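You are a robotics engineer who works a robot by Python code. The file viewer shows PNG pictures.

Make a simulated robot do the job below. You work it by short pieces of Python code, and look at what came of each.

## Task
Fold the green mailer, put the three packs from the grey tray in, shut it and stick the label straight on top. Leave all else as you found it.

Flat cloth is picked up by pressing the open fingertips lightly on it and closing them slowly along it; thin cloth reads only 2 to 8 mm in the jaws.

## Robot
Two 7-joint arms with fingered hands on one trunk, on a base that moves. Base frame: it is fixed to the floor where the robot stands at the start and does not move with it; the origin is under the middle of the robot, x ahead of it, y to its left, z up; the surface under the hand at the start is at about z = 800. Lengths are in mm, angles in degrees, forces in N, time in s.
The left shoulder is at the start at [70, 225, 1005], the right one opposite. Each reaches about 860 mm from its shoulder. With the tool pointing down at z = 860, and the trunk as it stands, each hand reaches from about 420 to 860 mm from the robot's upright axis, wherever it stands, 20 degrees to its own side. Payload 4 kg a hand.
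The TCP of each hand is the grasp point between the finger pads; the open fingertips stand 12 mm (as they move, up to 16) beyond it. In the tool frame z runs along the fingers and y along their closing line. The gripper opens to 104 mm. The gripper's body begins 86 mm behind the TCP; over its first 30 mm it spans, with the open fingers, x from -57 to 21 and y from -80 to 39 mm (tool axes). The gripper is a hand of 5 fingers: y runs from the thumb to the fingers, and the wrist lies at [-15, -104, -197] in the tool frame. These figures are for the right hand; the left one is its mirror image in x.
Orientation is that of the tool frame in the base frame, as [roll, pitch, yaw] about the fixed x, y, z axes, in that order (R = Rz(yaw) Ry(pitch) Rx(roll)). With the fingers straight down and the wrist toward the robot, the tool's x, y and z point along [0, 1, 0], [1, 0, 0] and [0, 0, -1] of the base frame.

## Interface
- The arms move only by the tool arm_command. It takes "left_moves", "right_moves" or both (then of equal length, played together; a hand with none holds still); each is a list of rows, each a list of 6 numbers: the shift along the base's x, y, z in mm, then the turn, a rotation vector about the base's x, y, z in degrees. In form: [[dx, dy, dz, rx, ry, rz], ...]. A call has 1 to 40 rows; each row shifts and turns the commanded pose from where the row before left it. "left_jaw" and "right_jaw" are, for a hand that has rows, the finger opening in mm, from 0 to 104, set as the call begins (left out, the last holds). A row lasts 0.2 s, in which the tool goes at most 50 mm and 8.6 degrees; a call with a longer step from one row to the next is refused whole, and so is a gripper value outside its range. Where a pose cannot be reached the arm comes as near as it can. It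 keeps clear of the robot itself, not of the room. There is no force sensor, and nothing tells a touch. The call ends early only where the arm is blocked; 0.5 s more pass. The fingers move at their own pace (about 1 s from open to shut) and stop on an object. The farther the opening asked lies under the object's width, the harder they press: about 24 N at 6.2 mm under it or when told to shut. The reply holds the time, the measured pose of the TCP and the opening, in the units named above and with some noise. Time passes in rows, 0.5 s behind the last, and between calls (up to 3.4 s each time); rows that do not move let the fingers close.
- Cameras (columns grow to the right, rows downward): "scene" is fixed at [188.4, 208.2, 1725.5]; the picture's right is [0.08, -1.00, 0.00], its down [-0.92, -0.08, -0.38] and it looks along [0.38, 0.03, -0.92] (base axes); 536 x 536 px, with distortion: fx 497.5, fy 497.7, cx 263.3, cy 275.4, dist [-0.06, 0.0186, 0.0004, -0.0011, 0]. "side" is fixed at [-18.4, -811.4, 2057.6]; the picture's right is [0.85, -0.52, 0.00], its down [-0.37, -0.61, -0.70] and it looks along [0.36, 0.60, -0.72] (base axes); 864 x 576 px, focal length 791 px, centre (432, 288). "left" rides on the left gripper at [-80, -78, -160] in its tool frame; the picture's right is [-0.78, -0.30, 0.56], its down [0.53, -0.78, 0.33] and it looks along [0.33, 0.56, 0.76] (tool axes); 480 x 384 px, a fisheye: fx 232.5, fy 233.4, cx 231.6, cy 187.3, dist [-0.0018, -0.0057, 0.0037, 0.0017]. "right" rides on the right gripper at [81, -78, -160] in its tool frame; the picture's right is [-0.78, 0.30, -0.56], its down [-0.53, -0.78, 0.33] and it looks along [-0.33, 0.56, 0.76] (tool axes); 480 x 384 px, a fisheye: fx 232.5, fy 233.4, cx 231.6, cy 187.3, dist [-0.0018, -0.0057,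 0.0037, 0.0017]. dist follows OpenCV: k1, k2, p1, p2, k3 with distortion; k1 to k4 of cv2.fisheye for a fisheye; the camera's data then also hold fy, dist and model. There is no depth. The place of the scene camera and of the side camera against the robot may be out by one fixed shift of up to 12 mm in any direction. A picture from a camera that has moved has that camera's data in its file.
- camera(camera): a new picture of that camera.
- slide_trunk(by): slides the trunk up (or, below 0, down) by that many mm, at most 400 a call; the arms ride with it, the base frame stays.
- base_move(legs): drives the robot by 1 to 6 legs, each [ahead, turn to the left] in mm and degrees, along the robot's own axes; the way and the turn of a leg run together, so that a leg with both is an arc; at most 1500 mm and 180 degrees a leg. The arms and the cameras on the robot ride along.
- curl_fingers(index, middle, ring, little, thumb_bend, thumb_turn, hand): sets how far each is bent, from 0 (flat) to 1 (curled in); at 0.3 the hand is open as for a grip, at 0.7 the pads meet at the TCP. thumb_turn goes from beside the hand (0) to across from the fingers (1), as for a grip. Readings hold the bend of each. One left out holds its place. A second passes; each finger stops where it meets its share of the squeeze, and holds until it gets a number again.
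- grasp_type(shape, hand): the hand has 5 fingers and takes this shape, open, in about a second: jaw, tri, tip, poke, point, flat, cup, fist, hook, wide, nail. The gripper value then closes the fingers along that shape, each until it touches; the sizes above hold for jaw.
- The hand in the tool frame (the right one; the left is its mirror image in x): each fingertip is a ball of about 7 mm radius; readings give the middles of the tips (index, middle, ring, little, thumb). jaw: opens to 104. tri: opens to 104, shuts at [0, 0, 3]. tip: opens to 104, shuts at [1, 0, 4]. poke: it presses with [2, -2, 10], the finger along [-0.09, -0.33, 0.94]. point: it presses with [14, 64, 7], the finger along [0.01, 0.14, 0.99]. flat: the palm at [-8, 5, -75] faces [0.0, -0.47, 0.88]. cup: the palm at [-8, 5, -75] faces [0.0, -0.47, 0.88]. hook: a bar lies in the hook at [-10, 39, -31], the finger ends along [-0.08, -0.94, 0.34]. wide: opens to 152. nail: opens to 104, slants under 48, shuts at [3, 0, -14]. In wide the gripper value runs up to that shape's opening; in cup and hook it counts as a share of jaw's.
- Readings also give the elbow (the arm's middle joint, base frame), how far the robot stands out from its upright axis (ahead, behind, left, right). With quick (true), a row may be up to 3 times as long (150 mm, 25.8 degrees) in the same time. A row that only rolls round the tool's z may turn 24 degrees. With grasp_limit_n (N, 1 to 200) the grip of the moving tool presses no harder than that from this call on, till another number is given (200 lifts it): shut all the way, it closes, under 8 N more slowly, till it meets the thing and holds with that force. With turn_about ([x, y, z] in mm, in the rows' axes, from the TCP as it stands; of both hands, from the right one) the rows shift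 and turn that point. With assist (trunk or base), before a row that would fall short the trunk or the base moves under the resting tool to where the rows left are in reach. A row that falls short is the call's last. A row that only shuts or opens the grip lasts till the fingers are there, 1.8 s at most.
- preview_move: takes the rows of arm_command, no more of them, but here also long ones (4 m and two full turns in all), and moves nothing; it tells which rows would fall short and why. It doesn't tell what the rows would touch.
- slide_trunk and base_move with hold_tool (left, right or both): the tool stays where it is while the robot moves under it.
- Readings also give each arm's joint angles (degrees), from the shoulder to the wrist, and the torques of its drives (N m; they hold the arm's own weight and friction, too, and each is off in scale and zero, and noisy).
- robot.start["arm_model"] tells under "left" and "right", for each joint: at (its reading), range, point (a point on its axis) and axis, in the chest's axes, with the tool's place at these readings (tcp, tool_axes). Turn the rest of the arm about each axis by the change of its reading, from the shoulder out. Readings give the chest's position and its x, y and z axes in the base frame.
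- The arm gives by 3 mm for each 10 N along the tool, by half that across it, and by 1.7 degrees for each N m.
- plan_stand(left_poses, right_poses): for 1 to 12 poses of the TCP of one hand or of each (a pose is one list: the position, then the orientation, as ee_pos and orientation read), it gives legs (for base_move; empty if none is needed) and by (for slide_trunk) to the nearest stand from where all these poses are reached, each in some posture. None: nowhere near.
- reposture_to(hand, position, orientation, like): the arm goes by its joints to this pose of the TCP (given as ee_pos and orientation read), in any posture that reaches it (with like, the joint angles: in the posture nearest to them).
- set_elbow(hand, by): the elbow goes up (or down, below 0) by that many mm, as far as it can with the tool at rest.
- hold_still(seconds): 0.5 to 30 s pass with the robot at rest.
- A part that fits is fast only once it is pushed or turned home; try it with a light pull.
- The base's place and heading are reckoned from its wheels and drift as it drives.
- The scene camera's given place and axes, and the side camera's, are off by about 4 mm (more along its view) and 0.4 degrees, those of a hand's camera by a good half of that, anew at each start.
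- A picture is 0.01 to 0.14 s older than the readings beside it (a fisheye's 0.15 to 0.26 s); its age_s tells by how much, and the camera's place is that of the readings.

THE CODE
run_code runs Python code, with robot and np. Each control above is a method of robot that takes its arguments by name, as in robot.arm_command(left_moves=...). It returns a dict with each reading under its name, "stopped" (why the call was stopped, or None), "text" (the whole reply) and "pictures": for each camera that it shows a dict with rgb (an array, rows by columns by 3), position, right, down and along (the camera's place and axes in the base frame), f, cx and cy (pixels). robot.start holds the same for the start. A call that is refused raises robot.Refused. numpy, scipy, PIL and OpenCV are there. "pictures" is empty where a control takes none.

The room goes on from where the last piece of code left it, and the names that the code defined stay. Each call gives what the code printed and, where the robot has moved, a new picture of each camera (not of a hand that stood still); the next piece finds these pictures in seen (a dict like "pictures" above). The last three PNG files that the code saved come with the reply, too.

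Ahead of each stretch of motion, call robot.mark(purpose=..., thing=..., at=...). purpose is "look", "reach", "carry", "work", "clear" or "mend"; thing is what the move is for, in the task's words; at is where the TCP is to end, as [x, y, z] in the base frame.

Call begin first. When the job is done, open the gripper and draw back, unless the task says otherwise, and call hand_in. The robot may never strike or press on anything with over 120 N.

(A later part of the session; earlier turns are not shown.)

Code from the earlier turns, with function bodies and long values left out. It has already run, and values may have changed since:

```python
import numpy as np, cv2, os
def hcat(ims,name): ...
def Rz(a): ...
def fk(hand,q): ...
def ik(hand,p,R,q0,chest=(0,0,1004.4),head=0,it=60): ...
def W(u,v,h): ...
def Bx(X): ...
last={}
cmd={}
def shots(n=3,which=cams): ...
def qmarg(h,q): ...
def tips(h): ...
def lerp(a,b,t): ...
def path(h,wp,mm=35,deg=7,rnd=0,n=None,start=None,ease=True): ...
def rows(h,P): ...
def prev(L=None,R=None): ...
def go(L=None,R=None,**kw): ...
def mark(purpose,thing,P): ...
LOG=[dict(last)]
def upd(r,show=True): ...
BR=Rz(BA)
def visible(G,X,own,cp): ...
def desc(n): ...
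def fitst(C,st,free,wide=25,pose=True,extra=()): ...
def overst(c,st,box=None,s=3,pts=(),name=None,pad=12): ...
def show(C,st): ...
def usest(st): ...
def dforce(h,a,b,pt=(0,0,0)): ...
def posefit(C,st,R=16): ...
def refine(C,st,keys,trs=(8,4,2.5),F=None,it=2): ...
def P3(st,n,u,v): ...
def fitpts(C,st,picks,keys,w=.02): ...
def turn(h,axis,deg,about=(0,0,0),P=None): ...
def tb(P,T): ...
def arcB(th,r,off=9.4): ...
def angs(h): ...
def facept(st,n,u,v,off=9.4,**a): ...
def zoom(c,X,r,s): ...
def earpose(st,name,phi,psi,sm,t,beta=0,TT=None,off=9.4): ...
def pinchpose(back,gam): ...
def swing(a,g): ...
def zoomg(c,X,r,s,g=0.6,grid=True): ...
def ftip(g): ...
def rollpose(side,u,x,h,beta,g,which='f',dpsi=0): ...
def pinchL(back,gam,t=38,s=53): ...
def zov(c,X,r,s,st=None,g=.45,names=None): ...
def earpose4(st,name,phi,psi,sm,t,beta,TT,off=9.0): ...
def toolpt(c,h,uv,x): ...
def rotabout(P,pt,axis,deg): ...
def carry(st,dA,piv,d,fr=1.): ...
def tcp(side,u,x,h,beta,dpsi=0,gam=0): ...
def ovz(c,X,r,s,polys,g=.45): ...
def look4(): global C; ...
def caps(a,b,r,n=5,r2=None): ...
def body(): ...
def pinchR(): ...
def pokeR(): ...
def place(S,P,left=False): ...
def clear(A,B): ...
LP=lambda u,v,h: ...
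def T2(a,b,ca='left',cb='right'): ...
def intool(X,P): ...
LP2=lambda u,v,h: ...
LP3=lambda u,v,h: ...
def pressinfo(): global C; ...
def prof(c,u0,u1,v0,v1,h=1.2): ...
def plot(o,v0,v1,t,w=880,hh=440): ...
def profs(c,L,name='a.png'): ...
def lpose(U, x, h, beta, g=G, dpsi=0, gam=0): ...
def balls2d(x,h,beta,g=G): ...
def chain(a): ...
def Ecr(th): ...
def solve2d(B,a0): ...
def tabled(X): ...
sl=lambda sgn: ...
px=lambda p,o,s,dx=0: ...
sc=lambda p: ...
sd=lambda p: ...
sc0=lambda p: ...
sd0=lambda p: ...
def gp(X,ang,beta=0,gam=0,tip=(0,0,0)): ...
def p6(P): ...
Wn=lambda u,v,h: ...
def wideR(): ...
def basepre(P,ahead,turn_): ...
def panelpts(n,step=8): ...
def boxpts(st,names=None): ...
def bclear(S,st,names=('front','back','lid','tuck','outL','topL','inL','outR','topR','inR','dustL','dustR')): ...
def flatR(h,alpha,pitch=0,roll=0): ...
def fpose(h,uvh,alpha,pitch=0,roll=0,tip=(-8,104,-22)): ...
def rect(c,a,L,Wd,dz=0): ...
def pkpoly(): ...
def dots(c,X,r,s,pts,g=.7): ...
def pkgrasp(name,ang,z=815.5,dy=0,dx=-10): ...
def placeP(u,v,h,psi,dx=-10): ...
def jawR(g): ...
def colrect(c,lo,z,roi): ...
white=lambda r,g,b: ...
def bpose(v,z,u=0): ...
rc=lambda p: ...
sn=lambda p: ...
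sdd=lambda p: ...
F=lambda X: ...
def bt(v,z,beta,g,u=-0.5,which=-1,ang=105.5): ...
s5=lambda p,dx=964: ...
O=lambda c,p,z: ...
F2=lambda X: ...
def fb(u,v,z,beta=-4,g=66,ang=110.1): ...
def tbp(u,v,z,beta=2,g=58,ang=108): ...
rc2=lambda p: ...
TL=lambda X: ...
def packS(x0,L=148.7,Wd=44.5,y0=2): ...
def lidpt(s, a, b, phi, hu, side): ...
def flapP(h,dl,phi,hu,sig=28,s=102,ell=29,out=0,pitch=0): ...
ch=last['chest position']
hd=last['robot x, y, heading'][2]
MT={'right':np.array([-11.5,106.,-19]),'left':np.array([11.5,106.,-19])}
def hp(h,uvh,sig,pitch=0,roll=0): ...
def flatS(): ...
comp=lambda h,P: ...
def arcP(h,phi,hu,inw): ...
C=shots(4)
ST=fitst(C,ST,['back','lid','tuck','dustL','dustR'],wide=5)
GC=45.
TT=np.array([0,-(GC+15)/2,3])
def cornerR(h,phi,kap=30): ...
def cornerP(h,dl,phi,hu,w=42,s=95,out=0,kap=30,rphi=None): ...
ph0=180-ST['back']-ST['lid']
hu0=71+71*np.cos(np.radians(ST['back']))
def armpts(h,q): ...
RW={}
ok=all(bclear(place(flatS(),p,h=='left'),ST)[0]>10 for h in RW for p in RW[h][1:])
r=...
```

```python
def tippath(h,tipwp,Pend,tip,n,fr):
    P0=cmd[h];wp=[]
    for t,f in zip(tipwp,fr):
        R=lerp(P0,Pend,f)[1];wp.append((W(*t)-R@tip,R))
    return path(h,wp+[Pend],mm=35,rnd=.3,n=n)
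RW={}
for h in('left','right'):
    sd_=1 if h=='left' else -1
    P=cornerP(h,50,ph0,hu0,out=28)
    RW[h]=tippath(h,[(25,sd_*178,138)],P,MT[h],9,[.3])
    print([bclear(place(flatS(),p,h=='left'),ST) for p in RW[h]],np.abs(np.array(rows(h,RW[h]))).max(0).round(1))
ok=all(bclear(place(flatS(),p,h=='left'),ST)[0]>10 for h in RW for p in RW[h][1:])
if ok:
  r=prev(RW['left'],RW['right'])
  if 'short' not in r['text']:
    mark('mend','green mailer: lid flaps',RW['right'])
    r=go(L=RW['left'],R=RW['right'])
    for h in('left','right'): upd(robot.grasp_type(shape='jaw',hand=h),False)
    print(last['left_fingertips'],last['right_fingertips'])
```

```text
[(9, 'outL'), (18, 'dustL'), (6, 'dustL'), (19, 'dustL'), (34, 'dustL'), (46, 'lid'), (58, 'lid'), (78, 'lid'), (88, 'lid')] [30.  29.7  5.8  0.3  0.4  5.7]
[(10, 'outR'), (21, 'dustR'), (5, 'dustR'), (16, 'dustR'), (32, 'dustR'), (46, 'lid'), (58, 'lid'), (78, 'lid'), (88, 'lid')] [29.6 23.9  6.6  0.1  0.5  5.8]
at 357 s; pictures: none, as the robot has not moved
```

```python
RW={}
for h in('left','right'):
    sd_=1 if h=='left' else -1
    P=cornerP(h,50,ph0,hu0,out=28)
    RW[h]=tippath(h,[(5,sd_*188,136)],P,MT[h],9,[.25])
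    print([bclear(place(flatS(),p,h=='left'),ST) for p in RW[h]],np.abs(np.array(rows(h,RW[h]))).max(0).round(1))
ok=all(bclear(place(flatS(),p,h=='left'),ST)[0]>10 for h in RW for p in RW[h][1:])
if ok:
  r=prev(RW['left'],RW['right'])
  if 'short' not in r['text']:
    mark('mend','green mailer: lid flaps',RW['right'])
    r=go(L=RW['left'],R=RW['right'])
    for h in('left','right'): upd(robot.grasp_type(shape='jaw',hand=h),False)
    print(last['left_fingertips'],last['right_fingertips'])
```

```text
[(10, 'outL'), (26, 'dustL'), (18, 'dustL'), (21, 'dustL'), (34, 'dustL'), (46, 'dustL'), (57, 'lid'), (77, 'lid'), (88, 'lid')] [31.7 31.7  6.   0.3  0.4  5.9]
[(12, 'outR'), (29, 'dustR'), (18, 'dustR'), (17, 'dustR'), (32, 'dustR'), (46, 'dustR'), (58, 'lid'), (77, 'lid'), (88, 'lid')] [31.1 28.3  6.9  0.1  0.5  5.9]
PREVIEW: every row is in reach
left fingertips at the last pose, as now bent (base frame): [[651.0, 283.0, 984.0], [660.0, 275.0, 963.0], [654.0, 283.0, 940.0], [639.0, 302.0, 918.0], [619.0, 315.0, 1011.0]]
right fingertips at the last pose, as now bent (base frame): [[708.0, 43.0, 986.0], [713.0, 54.0, 963.0], [711.0, 44.0, 941.0], [707.0, 21.0, 922.0], [694.0, -1.0, 1013.0]]
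t 359.2 stopped None
  left box [ 72.1 150.4 163.6] err(box) [-0.4 -0.4 -2.3] [0.2 0.3 0.1] gap 96.0 q [ 43.  44. -48.  64. -28.  69. 167.]
  right box [  72.3 -150.7  165.2] err(box) [-0.1  0.1 -0.7] [-0.2  0.1  0.1] gap 0.2 q [ 58.  35. -71.  52. -15.  72. 160.]
[[-6.1, 58.5, 2.8], [10.8, 59.1, 3.8], [28.1, 59.4, -0.2], [42.8, 57.4, -19.2], [-0.1, -60.0, 0.5]] [[5.6, 61.1, 2.4], [-10.8, 60.6, 4.3], [-28.1, 67.5, -2.1], [-43.4, 56.5, -19.7], [8.4, -52.9, 4.1]]
at 361 s; pictures: scene, right, left, side
```

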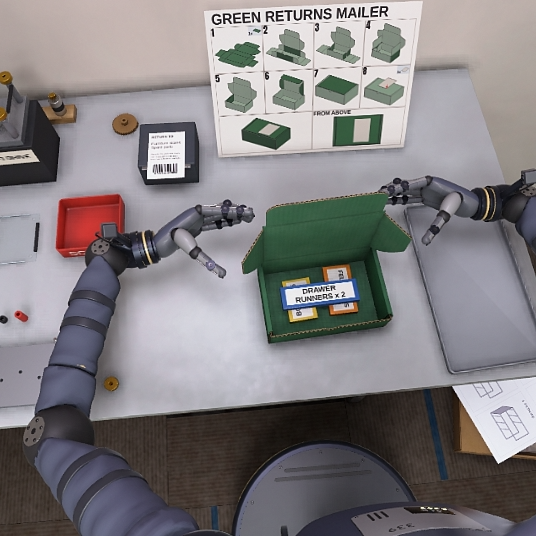

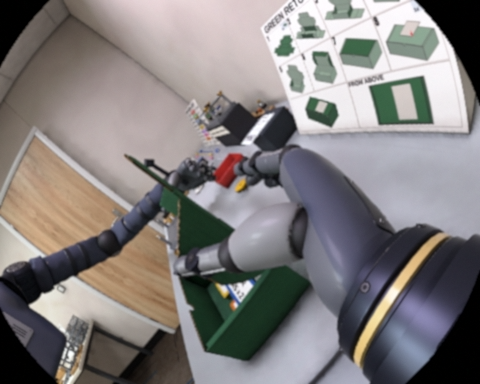

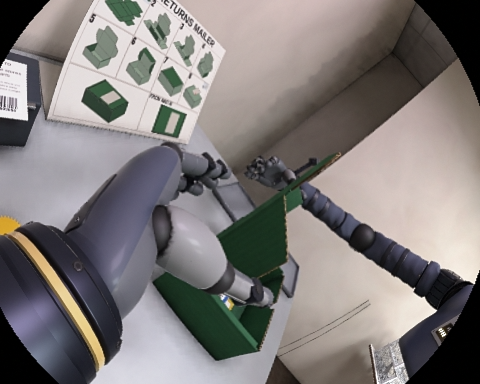

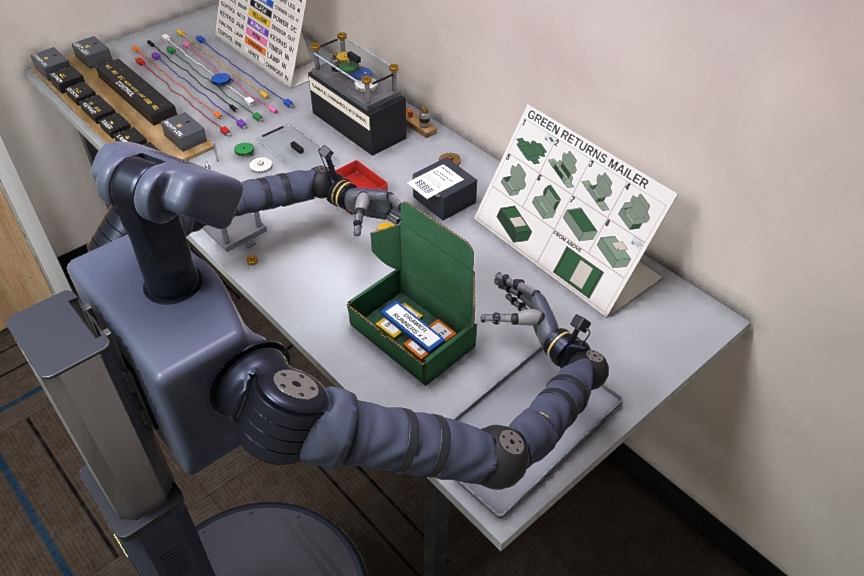

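```python
ERR={'left':BR@np.array([0,0,-2.]),'right':BR@np.array([0,0,-.7])}
RW={h:[comp(h,cornerP(h,dl,ph0+1,hu0+.5,out=o)) for dl,o in [(50,27),(50,23),(50,16),(50,7),(54,0),(65,0),(77,0),(88,0),(95,0),(97,0)]] for h in('left','right')}
r=prev(RW['left'],RW['right'])
nA=len(LOG)-1
if 'short' not in r['text']:
    mark('work','green mailer: lid flaps',RW['right'])
    r=go(L=RW['left'],R=RW['right'],left_jaw=GC,right_jaw=GC)
    ST.update(dustL=92,dustR=92)
    C=shots(3)
    ST=fitst(C,ST,['lid','back','tuck','dustL','dustR'],wide=12);usest(ST)
    show(C,ST)
    print([[Bx(t).round(1) for t in tips(h)] for h in('left','right')],[dforce(h,LOG[nA],LOG[-1])[0] for h in('left','right')])
```

```text
PREVIEW: every row is in reach
left fingertips at the last pose, as now bent (base frame): [[608.0, 207.0, 976.0], [608.0, 206.0, 959.0], [611.0, 210.0, 943.0], [614.0, 229.0, 928.0], [495.0, 243.0, 966.0]]
right fingertips at the last pose, as now bent (base frame): [[636.0, 91.0, 977.0], [636.0, 92.0, 960.0], [640.0, 89.0, 943.0], [652.0, 74.0, 928.0], [551.0, 8.0, 967.0]]
t 365.7 stopped None
  left box [ 58.8  92.7 165.8] err(box) [ 0.5  0.  -1.5] [0.4 0.2 0.1] gap 46.8 q [ 43.  43. -51.  72. -28.  59. 169.]
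  right box [ 59.5 -94.8 165.5] err(box) [ 1.2 -2.  -0.5] [-0.1  0.2  0.3] gap 50.2 q [ 57.  35. -71.  62. -16.  62. 162.]
{'x': 500.7, 'y': 125.5, 'z': 802.4, 'A': 9.5, 'front': 86.8, 'efL': 88.0, 'efR': 90.0, 'pitch': 0.0, 'roll': 0.0, 'back': 85.0, 'lid': 10.5, 'tuck': -1.0, 'outL': 90.0, 'outR': 89.0, 'dustL': 106.0, 'dustR': 85.5, 'ebR': 90.0, 'ebL': 90.0, 'topR': 85.0, 'inR': 95.0, 'topL': 85.0, 'inL': 95.0} start-frame [ 43.3 -52.8  -0. ]
[[array([ 92.5,  75.8, 172.5]), array([ 92.7,  75. , 155.9]), array([ 96.6,  78.3, 140.1]), array([104.6,  88.7, 125.4]), array([ 37.3, 103.6, 164.5])], [array([103.4, -75.5, 171.6]), array([103.6, -75. , 155.1]), array([107.3, -77.9, 138.1]), array([115.8, -86.7, 124.5]), array([  48.3, -113.9,  164.9])]] [array([ 1.5, -4.5,  0.2]), array([ 0.1,  5.4, -0.9])]
at 366 s; pictures: scene, right, left, side, a.png, b.png
```

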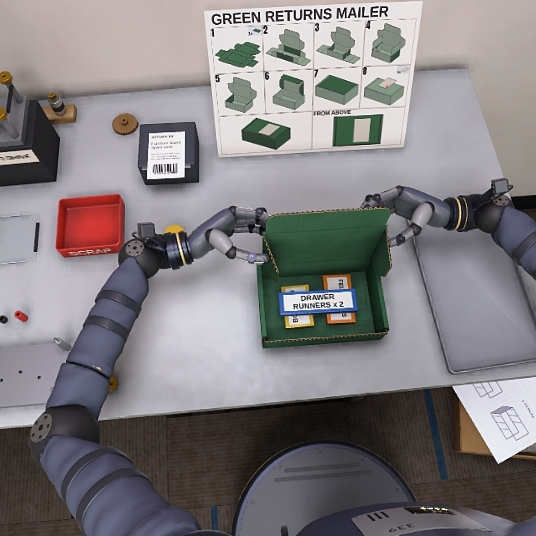

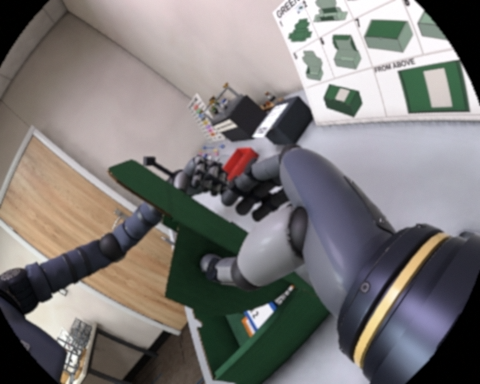

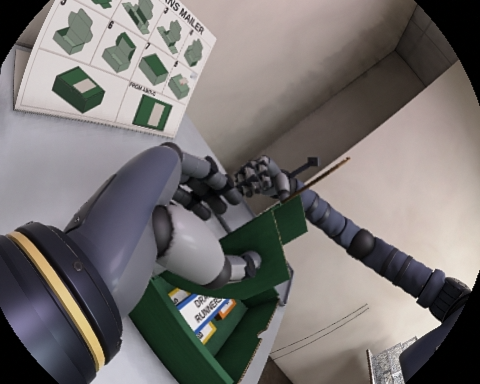

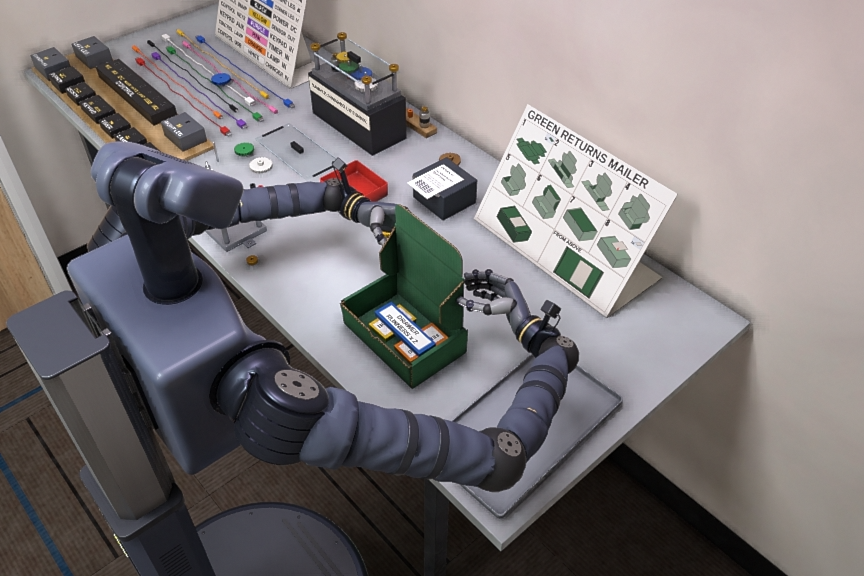

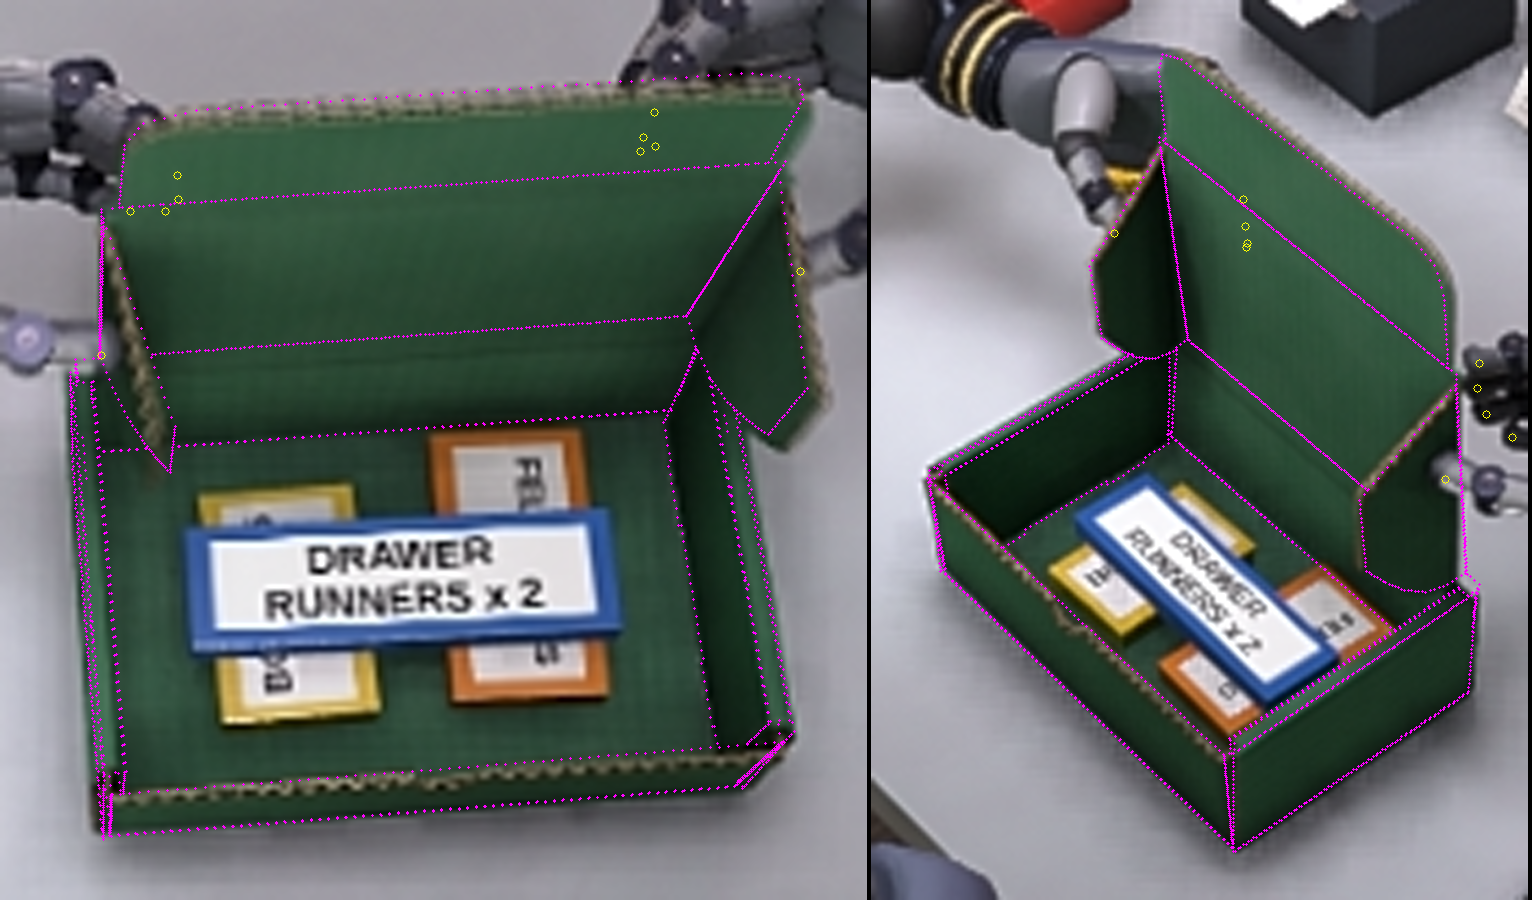

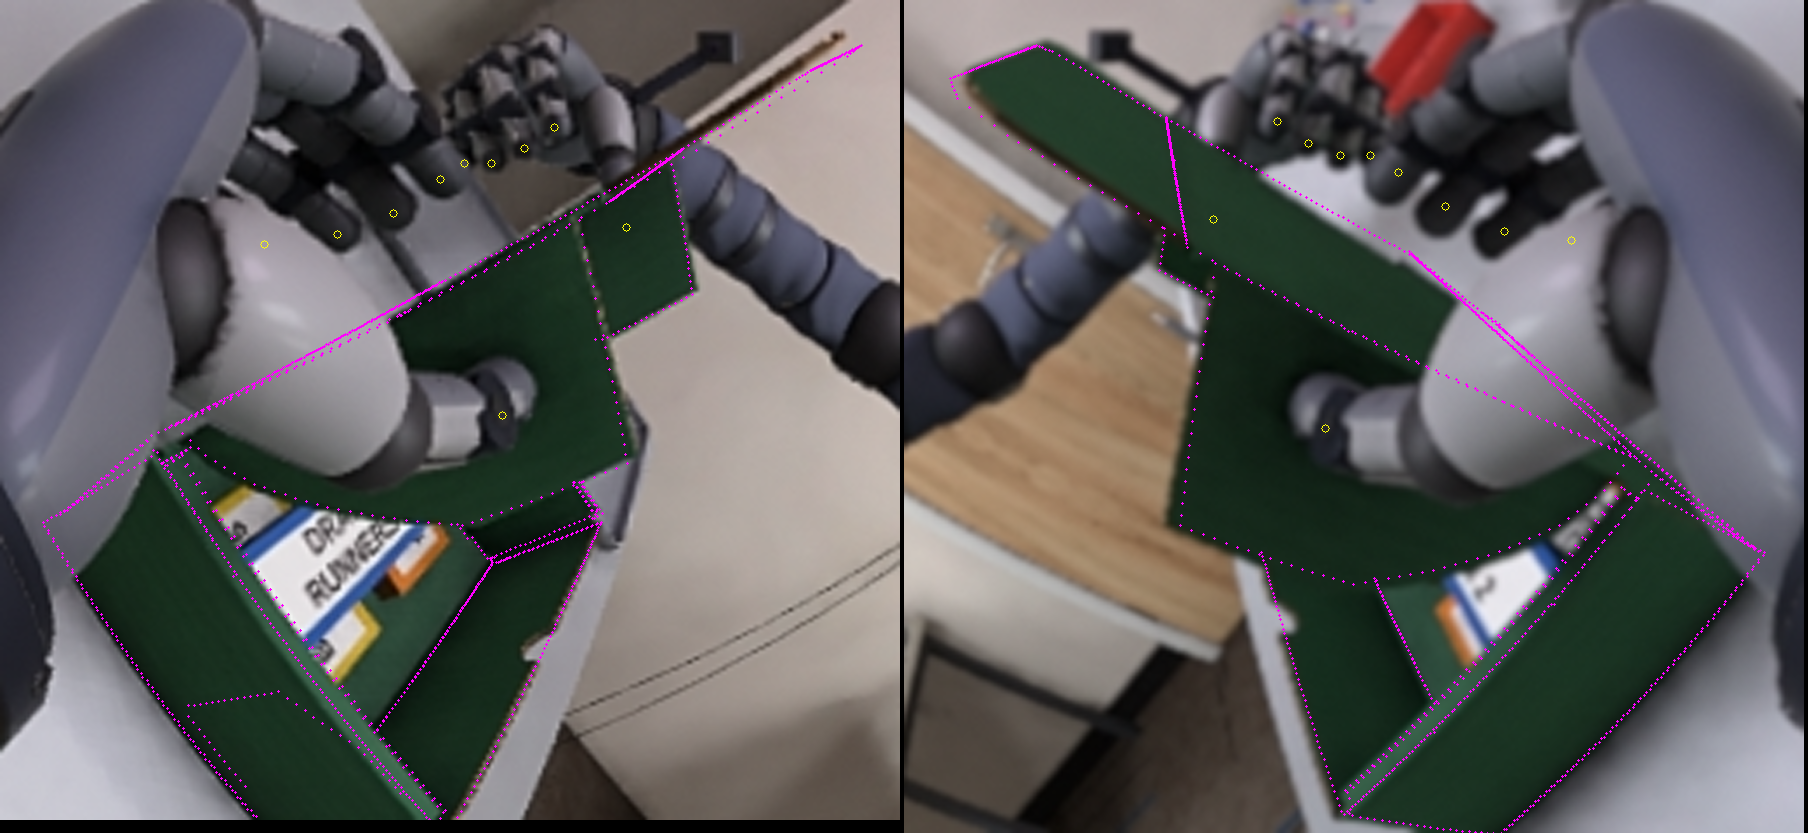

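```python
ST=fitst(C,ST,['back','lid','tuck','dustL','dustR'],wide=5);usest(ST)
ph0=180-ST['back']-ST['lid'];hu0=71+71*np.cos(np.radians(ST['back']));print(ph0,hu0)
def abP(h,a,b,phi,hu,s=93,kap=30,g=None):
    g=GC if g is None else g
    R=cornerR(h,phi,kap);return (W(*lidpt(s,a,b,phi,hu,1 if h=='left' else -1))-R@np.array([0,-(g+15)/2,3]),R)
def lidco(X,phi,hu):
    u,v,h=Bx(X);p=np.radians(phi);x=hu-u;z=h-71;return np.round([x*np.cos(p)+z*np.sin(p),x*np.sin(p)-z*np.cos(p),abs(v)-101.4],1)
print([[lidco(t,ph0,hu0) for t in tips(h)[[0,4]]] for h in('left','right')])
GC=55.
RW={}
for h in('left','right'):
    s_,a0,b0=lidco(tips(h)[4],ph0,hu0)
    RW[h]=path(h,[comp(h,abP(h,a0+4,34,ph0,hu0)),comp(h,abP(h,38,54,ph0,hu0))],n=5,rnd=.3)
r=prev(RW['left'],RW['right'])
if 'short' not in r['text']:
    mark('mend','green mailer: lid flaps',RW['right'])
    r=go(L=RW['left'],R=RW['right'],left_jaw=GC,right_jaw=GC)
    ST.update(dustL=56,dustR=50)
    C=shots(3)
    ST=fitst(C,ST,['lid','back','tuck','dustL','dustR'],wide=12);ST=fitst(C,ST,['lid','back','tuck','dustL','dustR'],wide=4);usest(ST)
    show(C,ST)
    ph0=180-ST['back']-ST['lid'];hu0=71+71*np.cos(np.radians(ST['back']));print(ph0,hu0)
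    print([[lidco(t,ph0,hu0) for t in tips(h)[[0,4]]] for h in('left','right')])
```

```text
{'x': 501.5, 'y': 125.8, 'z': 802.4, 'A': 9.0, 'front': 86.8, 'efL': 88.0, 'efR': 90.0, 'pitch': 0.0, 'roll': 0.0, 'back': 84.5, 'lid': 11.5, 'tuck': -0.5, 'outL': 90.0, 'outR': 89.0, 'dustL': 104.5, 'dustR': 85.0, 'ebR': 90.0, 'ebL': 90.0, 'topR': 85.0, 'inR': 95.0, 'topL': 85.0, 'inL': 95.0} start-frame [ 44.1 -52.7  -0. ]
84.0 77.8050484289359
[[array([ 99.6, -23.7, -25. ]), array([97.4, 32.2,  2.4])], [array([ 97.4, -35.8, -26.6]), array([96.5, 19.3, 12.2])]]
PREVIEW: every row is in reach
left fingertips at the last pose, as now bent (base frame): [[566.0, 260.0, 974.0], [568.0, 260.0, 957.0], [573.0, 264.0, 942.0], [580.0, 274.0, 928.0], [513.0, 282.0, 963.0]]
right fingertips at the last pose, as now bent (base frame): [[604.0, 19.0, 975.0], [606.0, 19.0, 958.0], [611.0, 17.0, 941.0], [622.0, 9.0, 927.0], [559.0, -19.0, 963.0]]
t 367.9 stopped None
  left box [ 62.7 140.5 163.3] err(box) [ 0.7  0.  -1.6] [-0.2  0.3  0.2] gap 54.9 q [ 45.  43. -50.  63. -26.  72. 164.]
  right box [  63.  -139.4  165.2] err(box) [1.1 1.1 1.6] [-0.4  0.3  0. ] gap 54.5 q [ 52.  44. -68.  71. -14.  59. 158.]
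{'x': 501.6, 'y': 127.4, 'z': 802.4, 'A': 9.9, 'front': 86.8, 'efL': 88.0, 'efR': 90.0, 'pitch': 0.0, 'roll': 0.0, 'back': 84.5, 'lid': 11.5, 'tuck': -0.5, 'outL': 90.0, 'outR': 89.0, 'dustL': 57.5, 'dustR': 50.0, 'ebR': 90.0, 'ebL': 90.0, 'topR': 85.0, 'inR': 95.0, 'topL': 85.0, 'inL': 95.0} start-frame [ 44.7 -51.2  -0. ]
{'x': 501.2, 'y': 127.6, 'z': 802.4, 'A': 9.9, 'front': 86.8, 'efL': 88.0, 'efR': 90.0, 'pitch': 0.0, 'roll': 0.0, 'back': 83.5, 'lid': 12.0, 'tuck': 1.5, 'outL': 90.0, 'outR': 89.0, 'dustL': 60.5, 'dustR': 51.5, 'ebR': 90.0, 'ebL': 90.0, 'topR': 85.0, 'inR': 95.0, 'topL': 85.0, 'inL': 95.0} start-frame [ 44.3 -50.9  -0. ]
84.5 79.03742817752138
[[array([ 99.5, -22.3,  15.6]), array([93.2, 37.3, 51.5])], [array([101.8, -18.4,  20.3]), array([95.5, 42.2, 56.2])]]
at 368 s; pictures: scene, right, left, side, a.png, b.png
```

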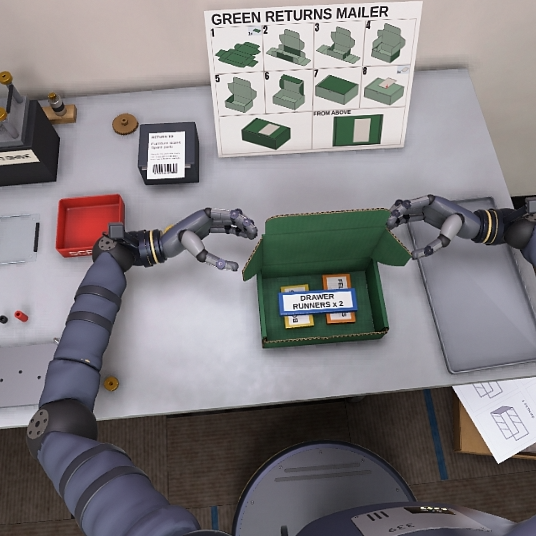

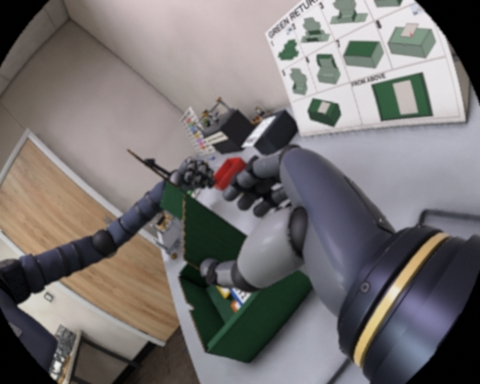

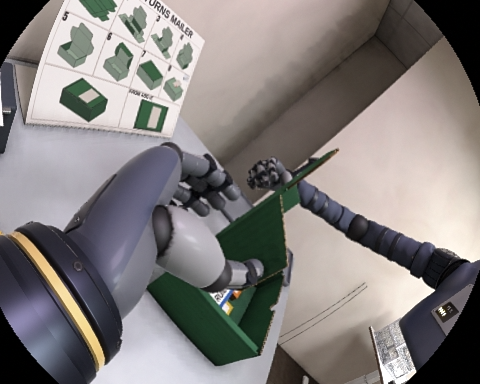

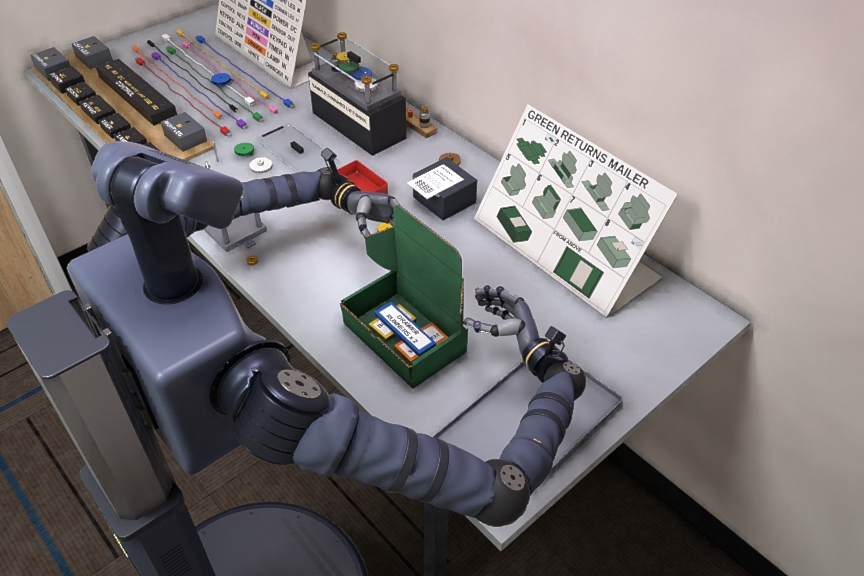

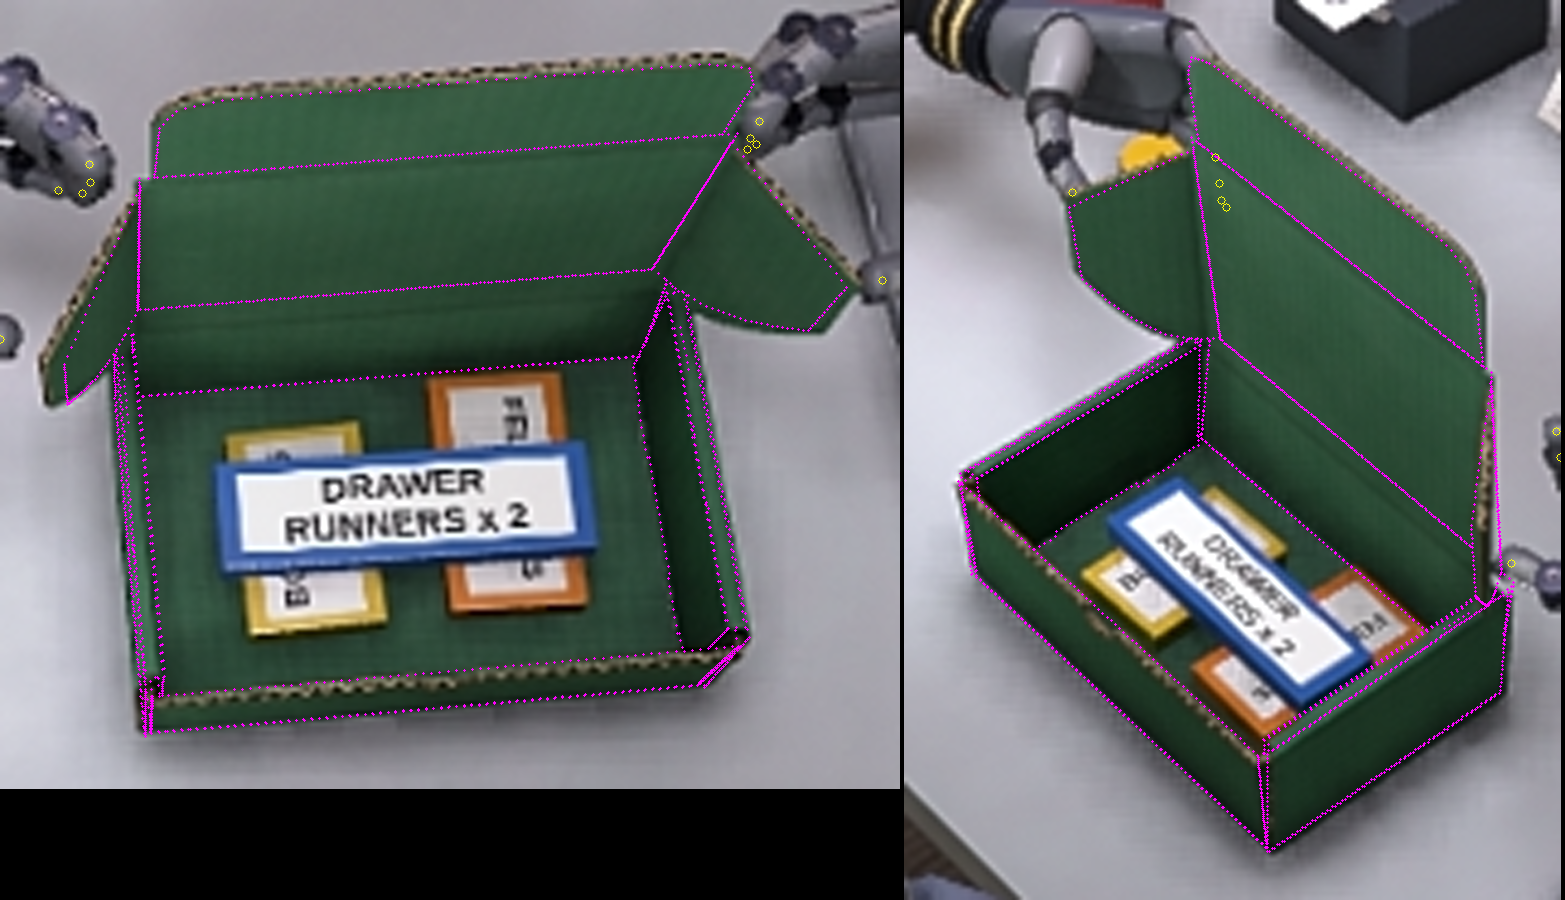

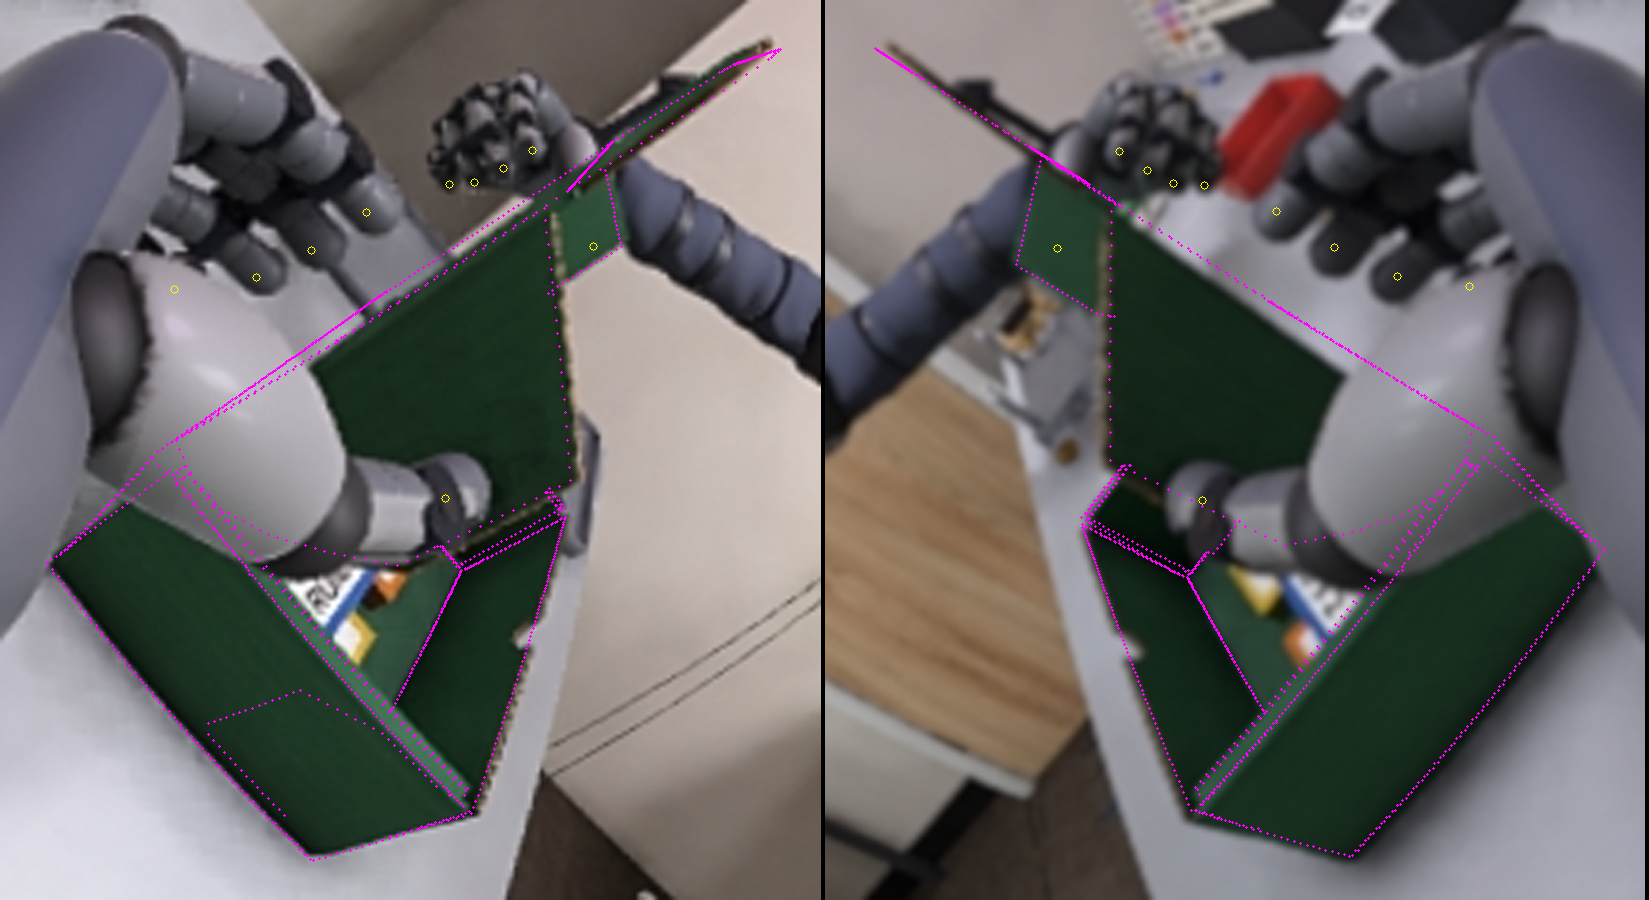

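```python
ERR={h:np.array(last[h+'_ee_pos'])-cmd[h][0] for h in('left','right')}
seq=[(37.5,46),(40,38),(45,30),(48.5,20),(49.5,10),(49.5,3),(49.5,1)]
RW={h:[comp(h,abP(h,a,b,ph0,hu0)) for a,b in seq] for h in('left','right')}
nA=len(LOG)-1
mark('work','green mailer: lid flaps',RW['right'])
r=go(L=RW['left'],R=RW['right'])
ST.update(dustL=98,dustR=98)
C=shots(3)
ST=fitst(C,ST,['lid','back','tuck','dustL','dustR'],wide=12);ST=fitst(C,ST,['lid','back','tuck','dustL','dustR'],wide=4);usest(ST)
show(C,ST)
ph0=180-ST['back']-ST['lid'];hu0=71+71*np.cos(np.radians(ST['back']));print(ph0,hu0)
print([[lidco(t,ph0,hu0) for t in tips(h)[[0,4]]] for h in('left','right')],[dforce(h,LOG[nA],LOG[-1])[0] for h in('left','right')])
```

```text
t 369.8 stopped None
  left box [ 53.2  87.6 161.9] err(box) [ 1.4  0.2 -1.6] [0.  0.2 0.1] gap 55.1 q [ 42.  42. -52.  72. -27.  63. 165.]
  right box [ 51.7 -89.1 160.9] err(box) [ 0.3 -0.5  0.6] [-0.2 -0.3  0.3] gap 55.7 q [ 52.  40. -70.  74. -15.  52. 158.]
{'x': 500.2, 'y': 127.3, 'z': 802.4, 'A': 9.5, 'front': 86.8, 'efL': 88.0, 'efR': 90.0, 'pitch': 0.0, 'roll': 0.0, 'back': 83.5, 'lid': 12.0, 'tuck': 1.5, 'outL': 90.0, 'outR': 89.0, 'dustL': 99.5, 'dustR': 99.5, 'ebR': 90.0, 'ebL': 90.0, 'topR': 85.0, 'inR': 95.0, 'topL': 85.0, 'inL': 95.0} start-frame [ 43.3 -50.9  -0. ]
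{'x': 500.0, 'y': 127.7, 'z': 802.4, 'A': 9.4, 'front': 86.8, 'efL': 88.0, 'efR': 90.0, 'pitch': 0.0, 'roll': 0.0, 'back': 82.5, 'lid': 12.5, 'tuck': 3.5, 'outL': 90.0, 'outR': 89.0, 'dustL': 100.0, 'dustR': 99.0, 'ebR': 90.0, 'ebL': 90.0, 'topR': 85.0, 'inR': 95.0, 'topL': 85.0, 'inL': 95.0} start-frame [ 43.2 -50.5  -0. ]
85.0 80.26735964762366
[[array([ 99.1,  -9.3, -33.6]), array([92.9, 51.1,  0.9])], [array([ 98.6,  -8.4, -33.9]), array([91.4, 51.1,  3.7])]] [array([ 0.3, -2.7, -0.3]), array([0.3, 3.8, 0.1])]
at 370 s; pictures: scene, right, left, side, a.png, b.png
```

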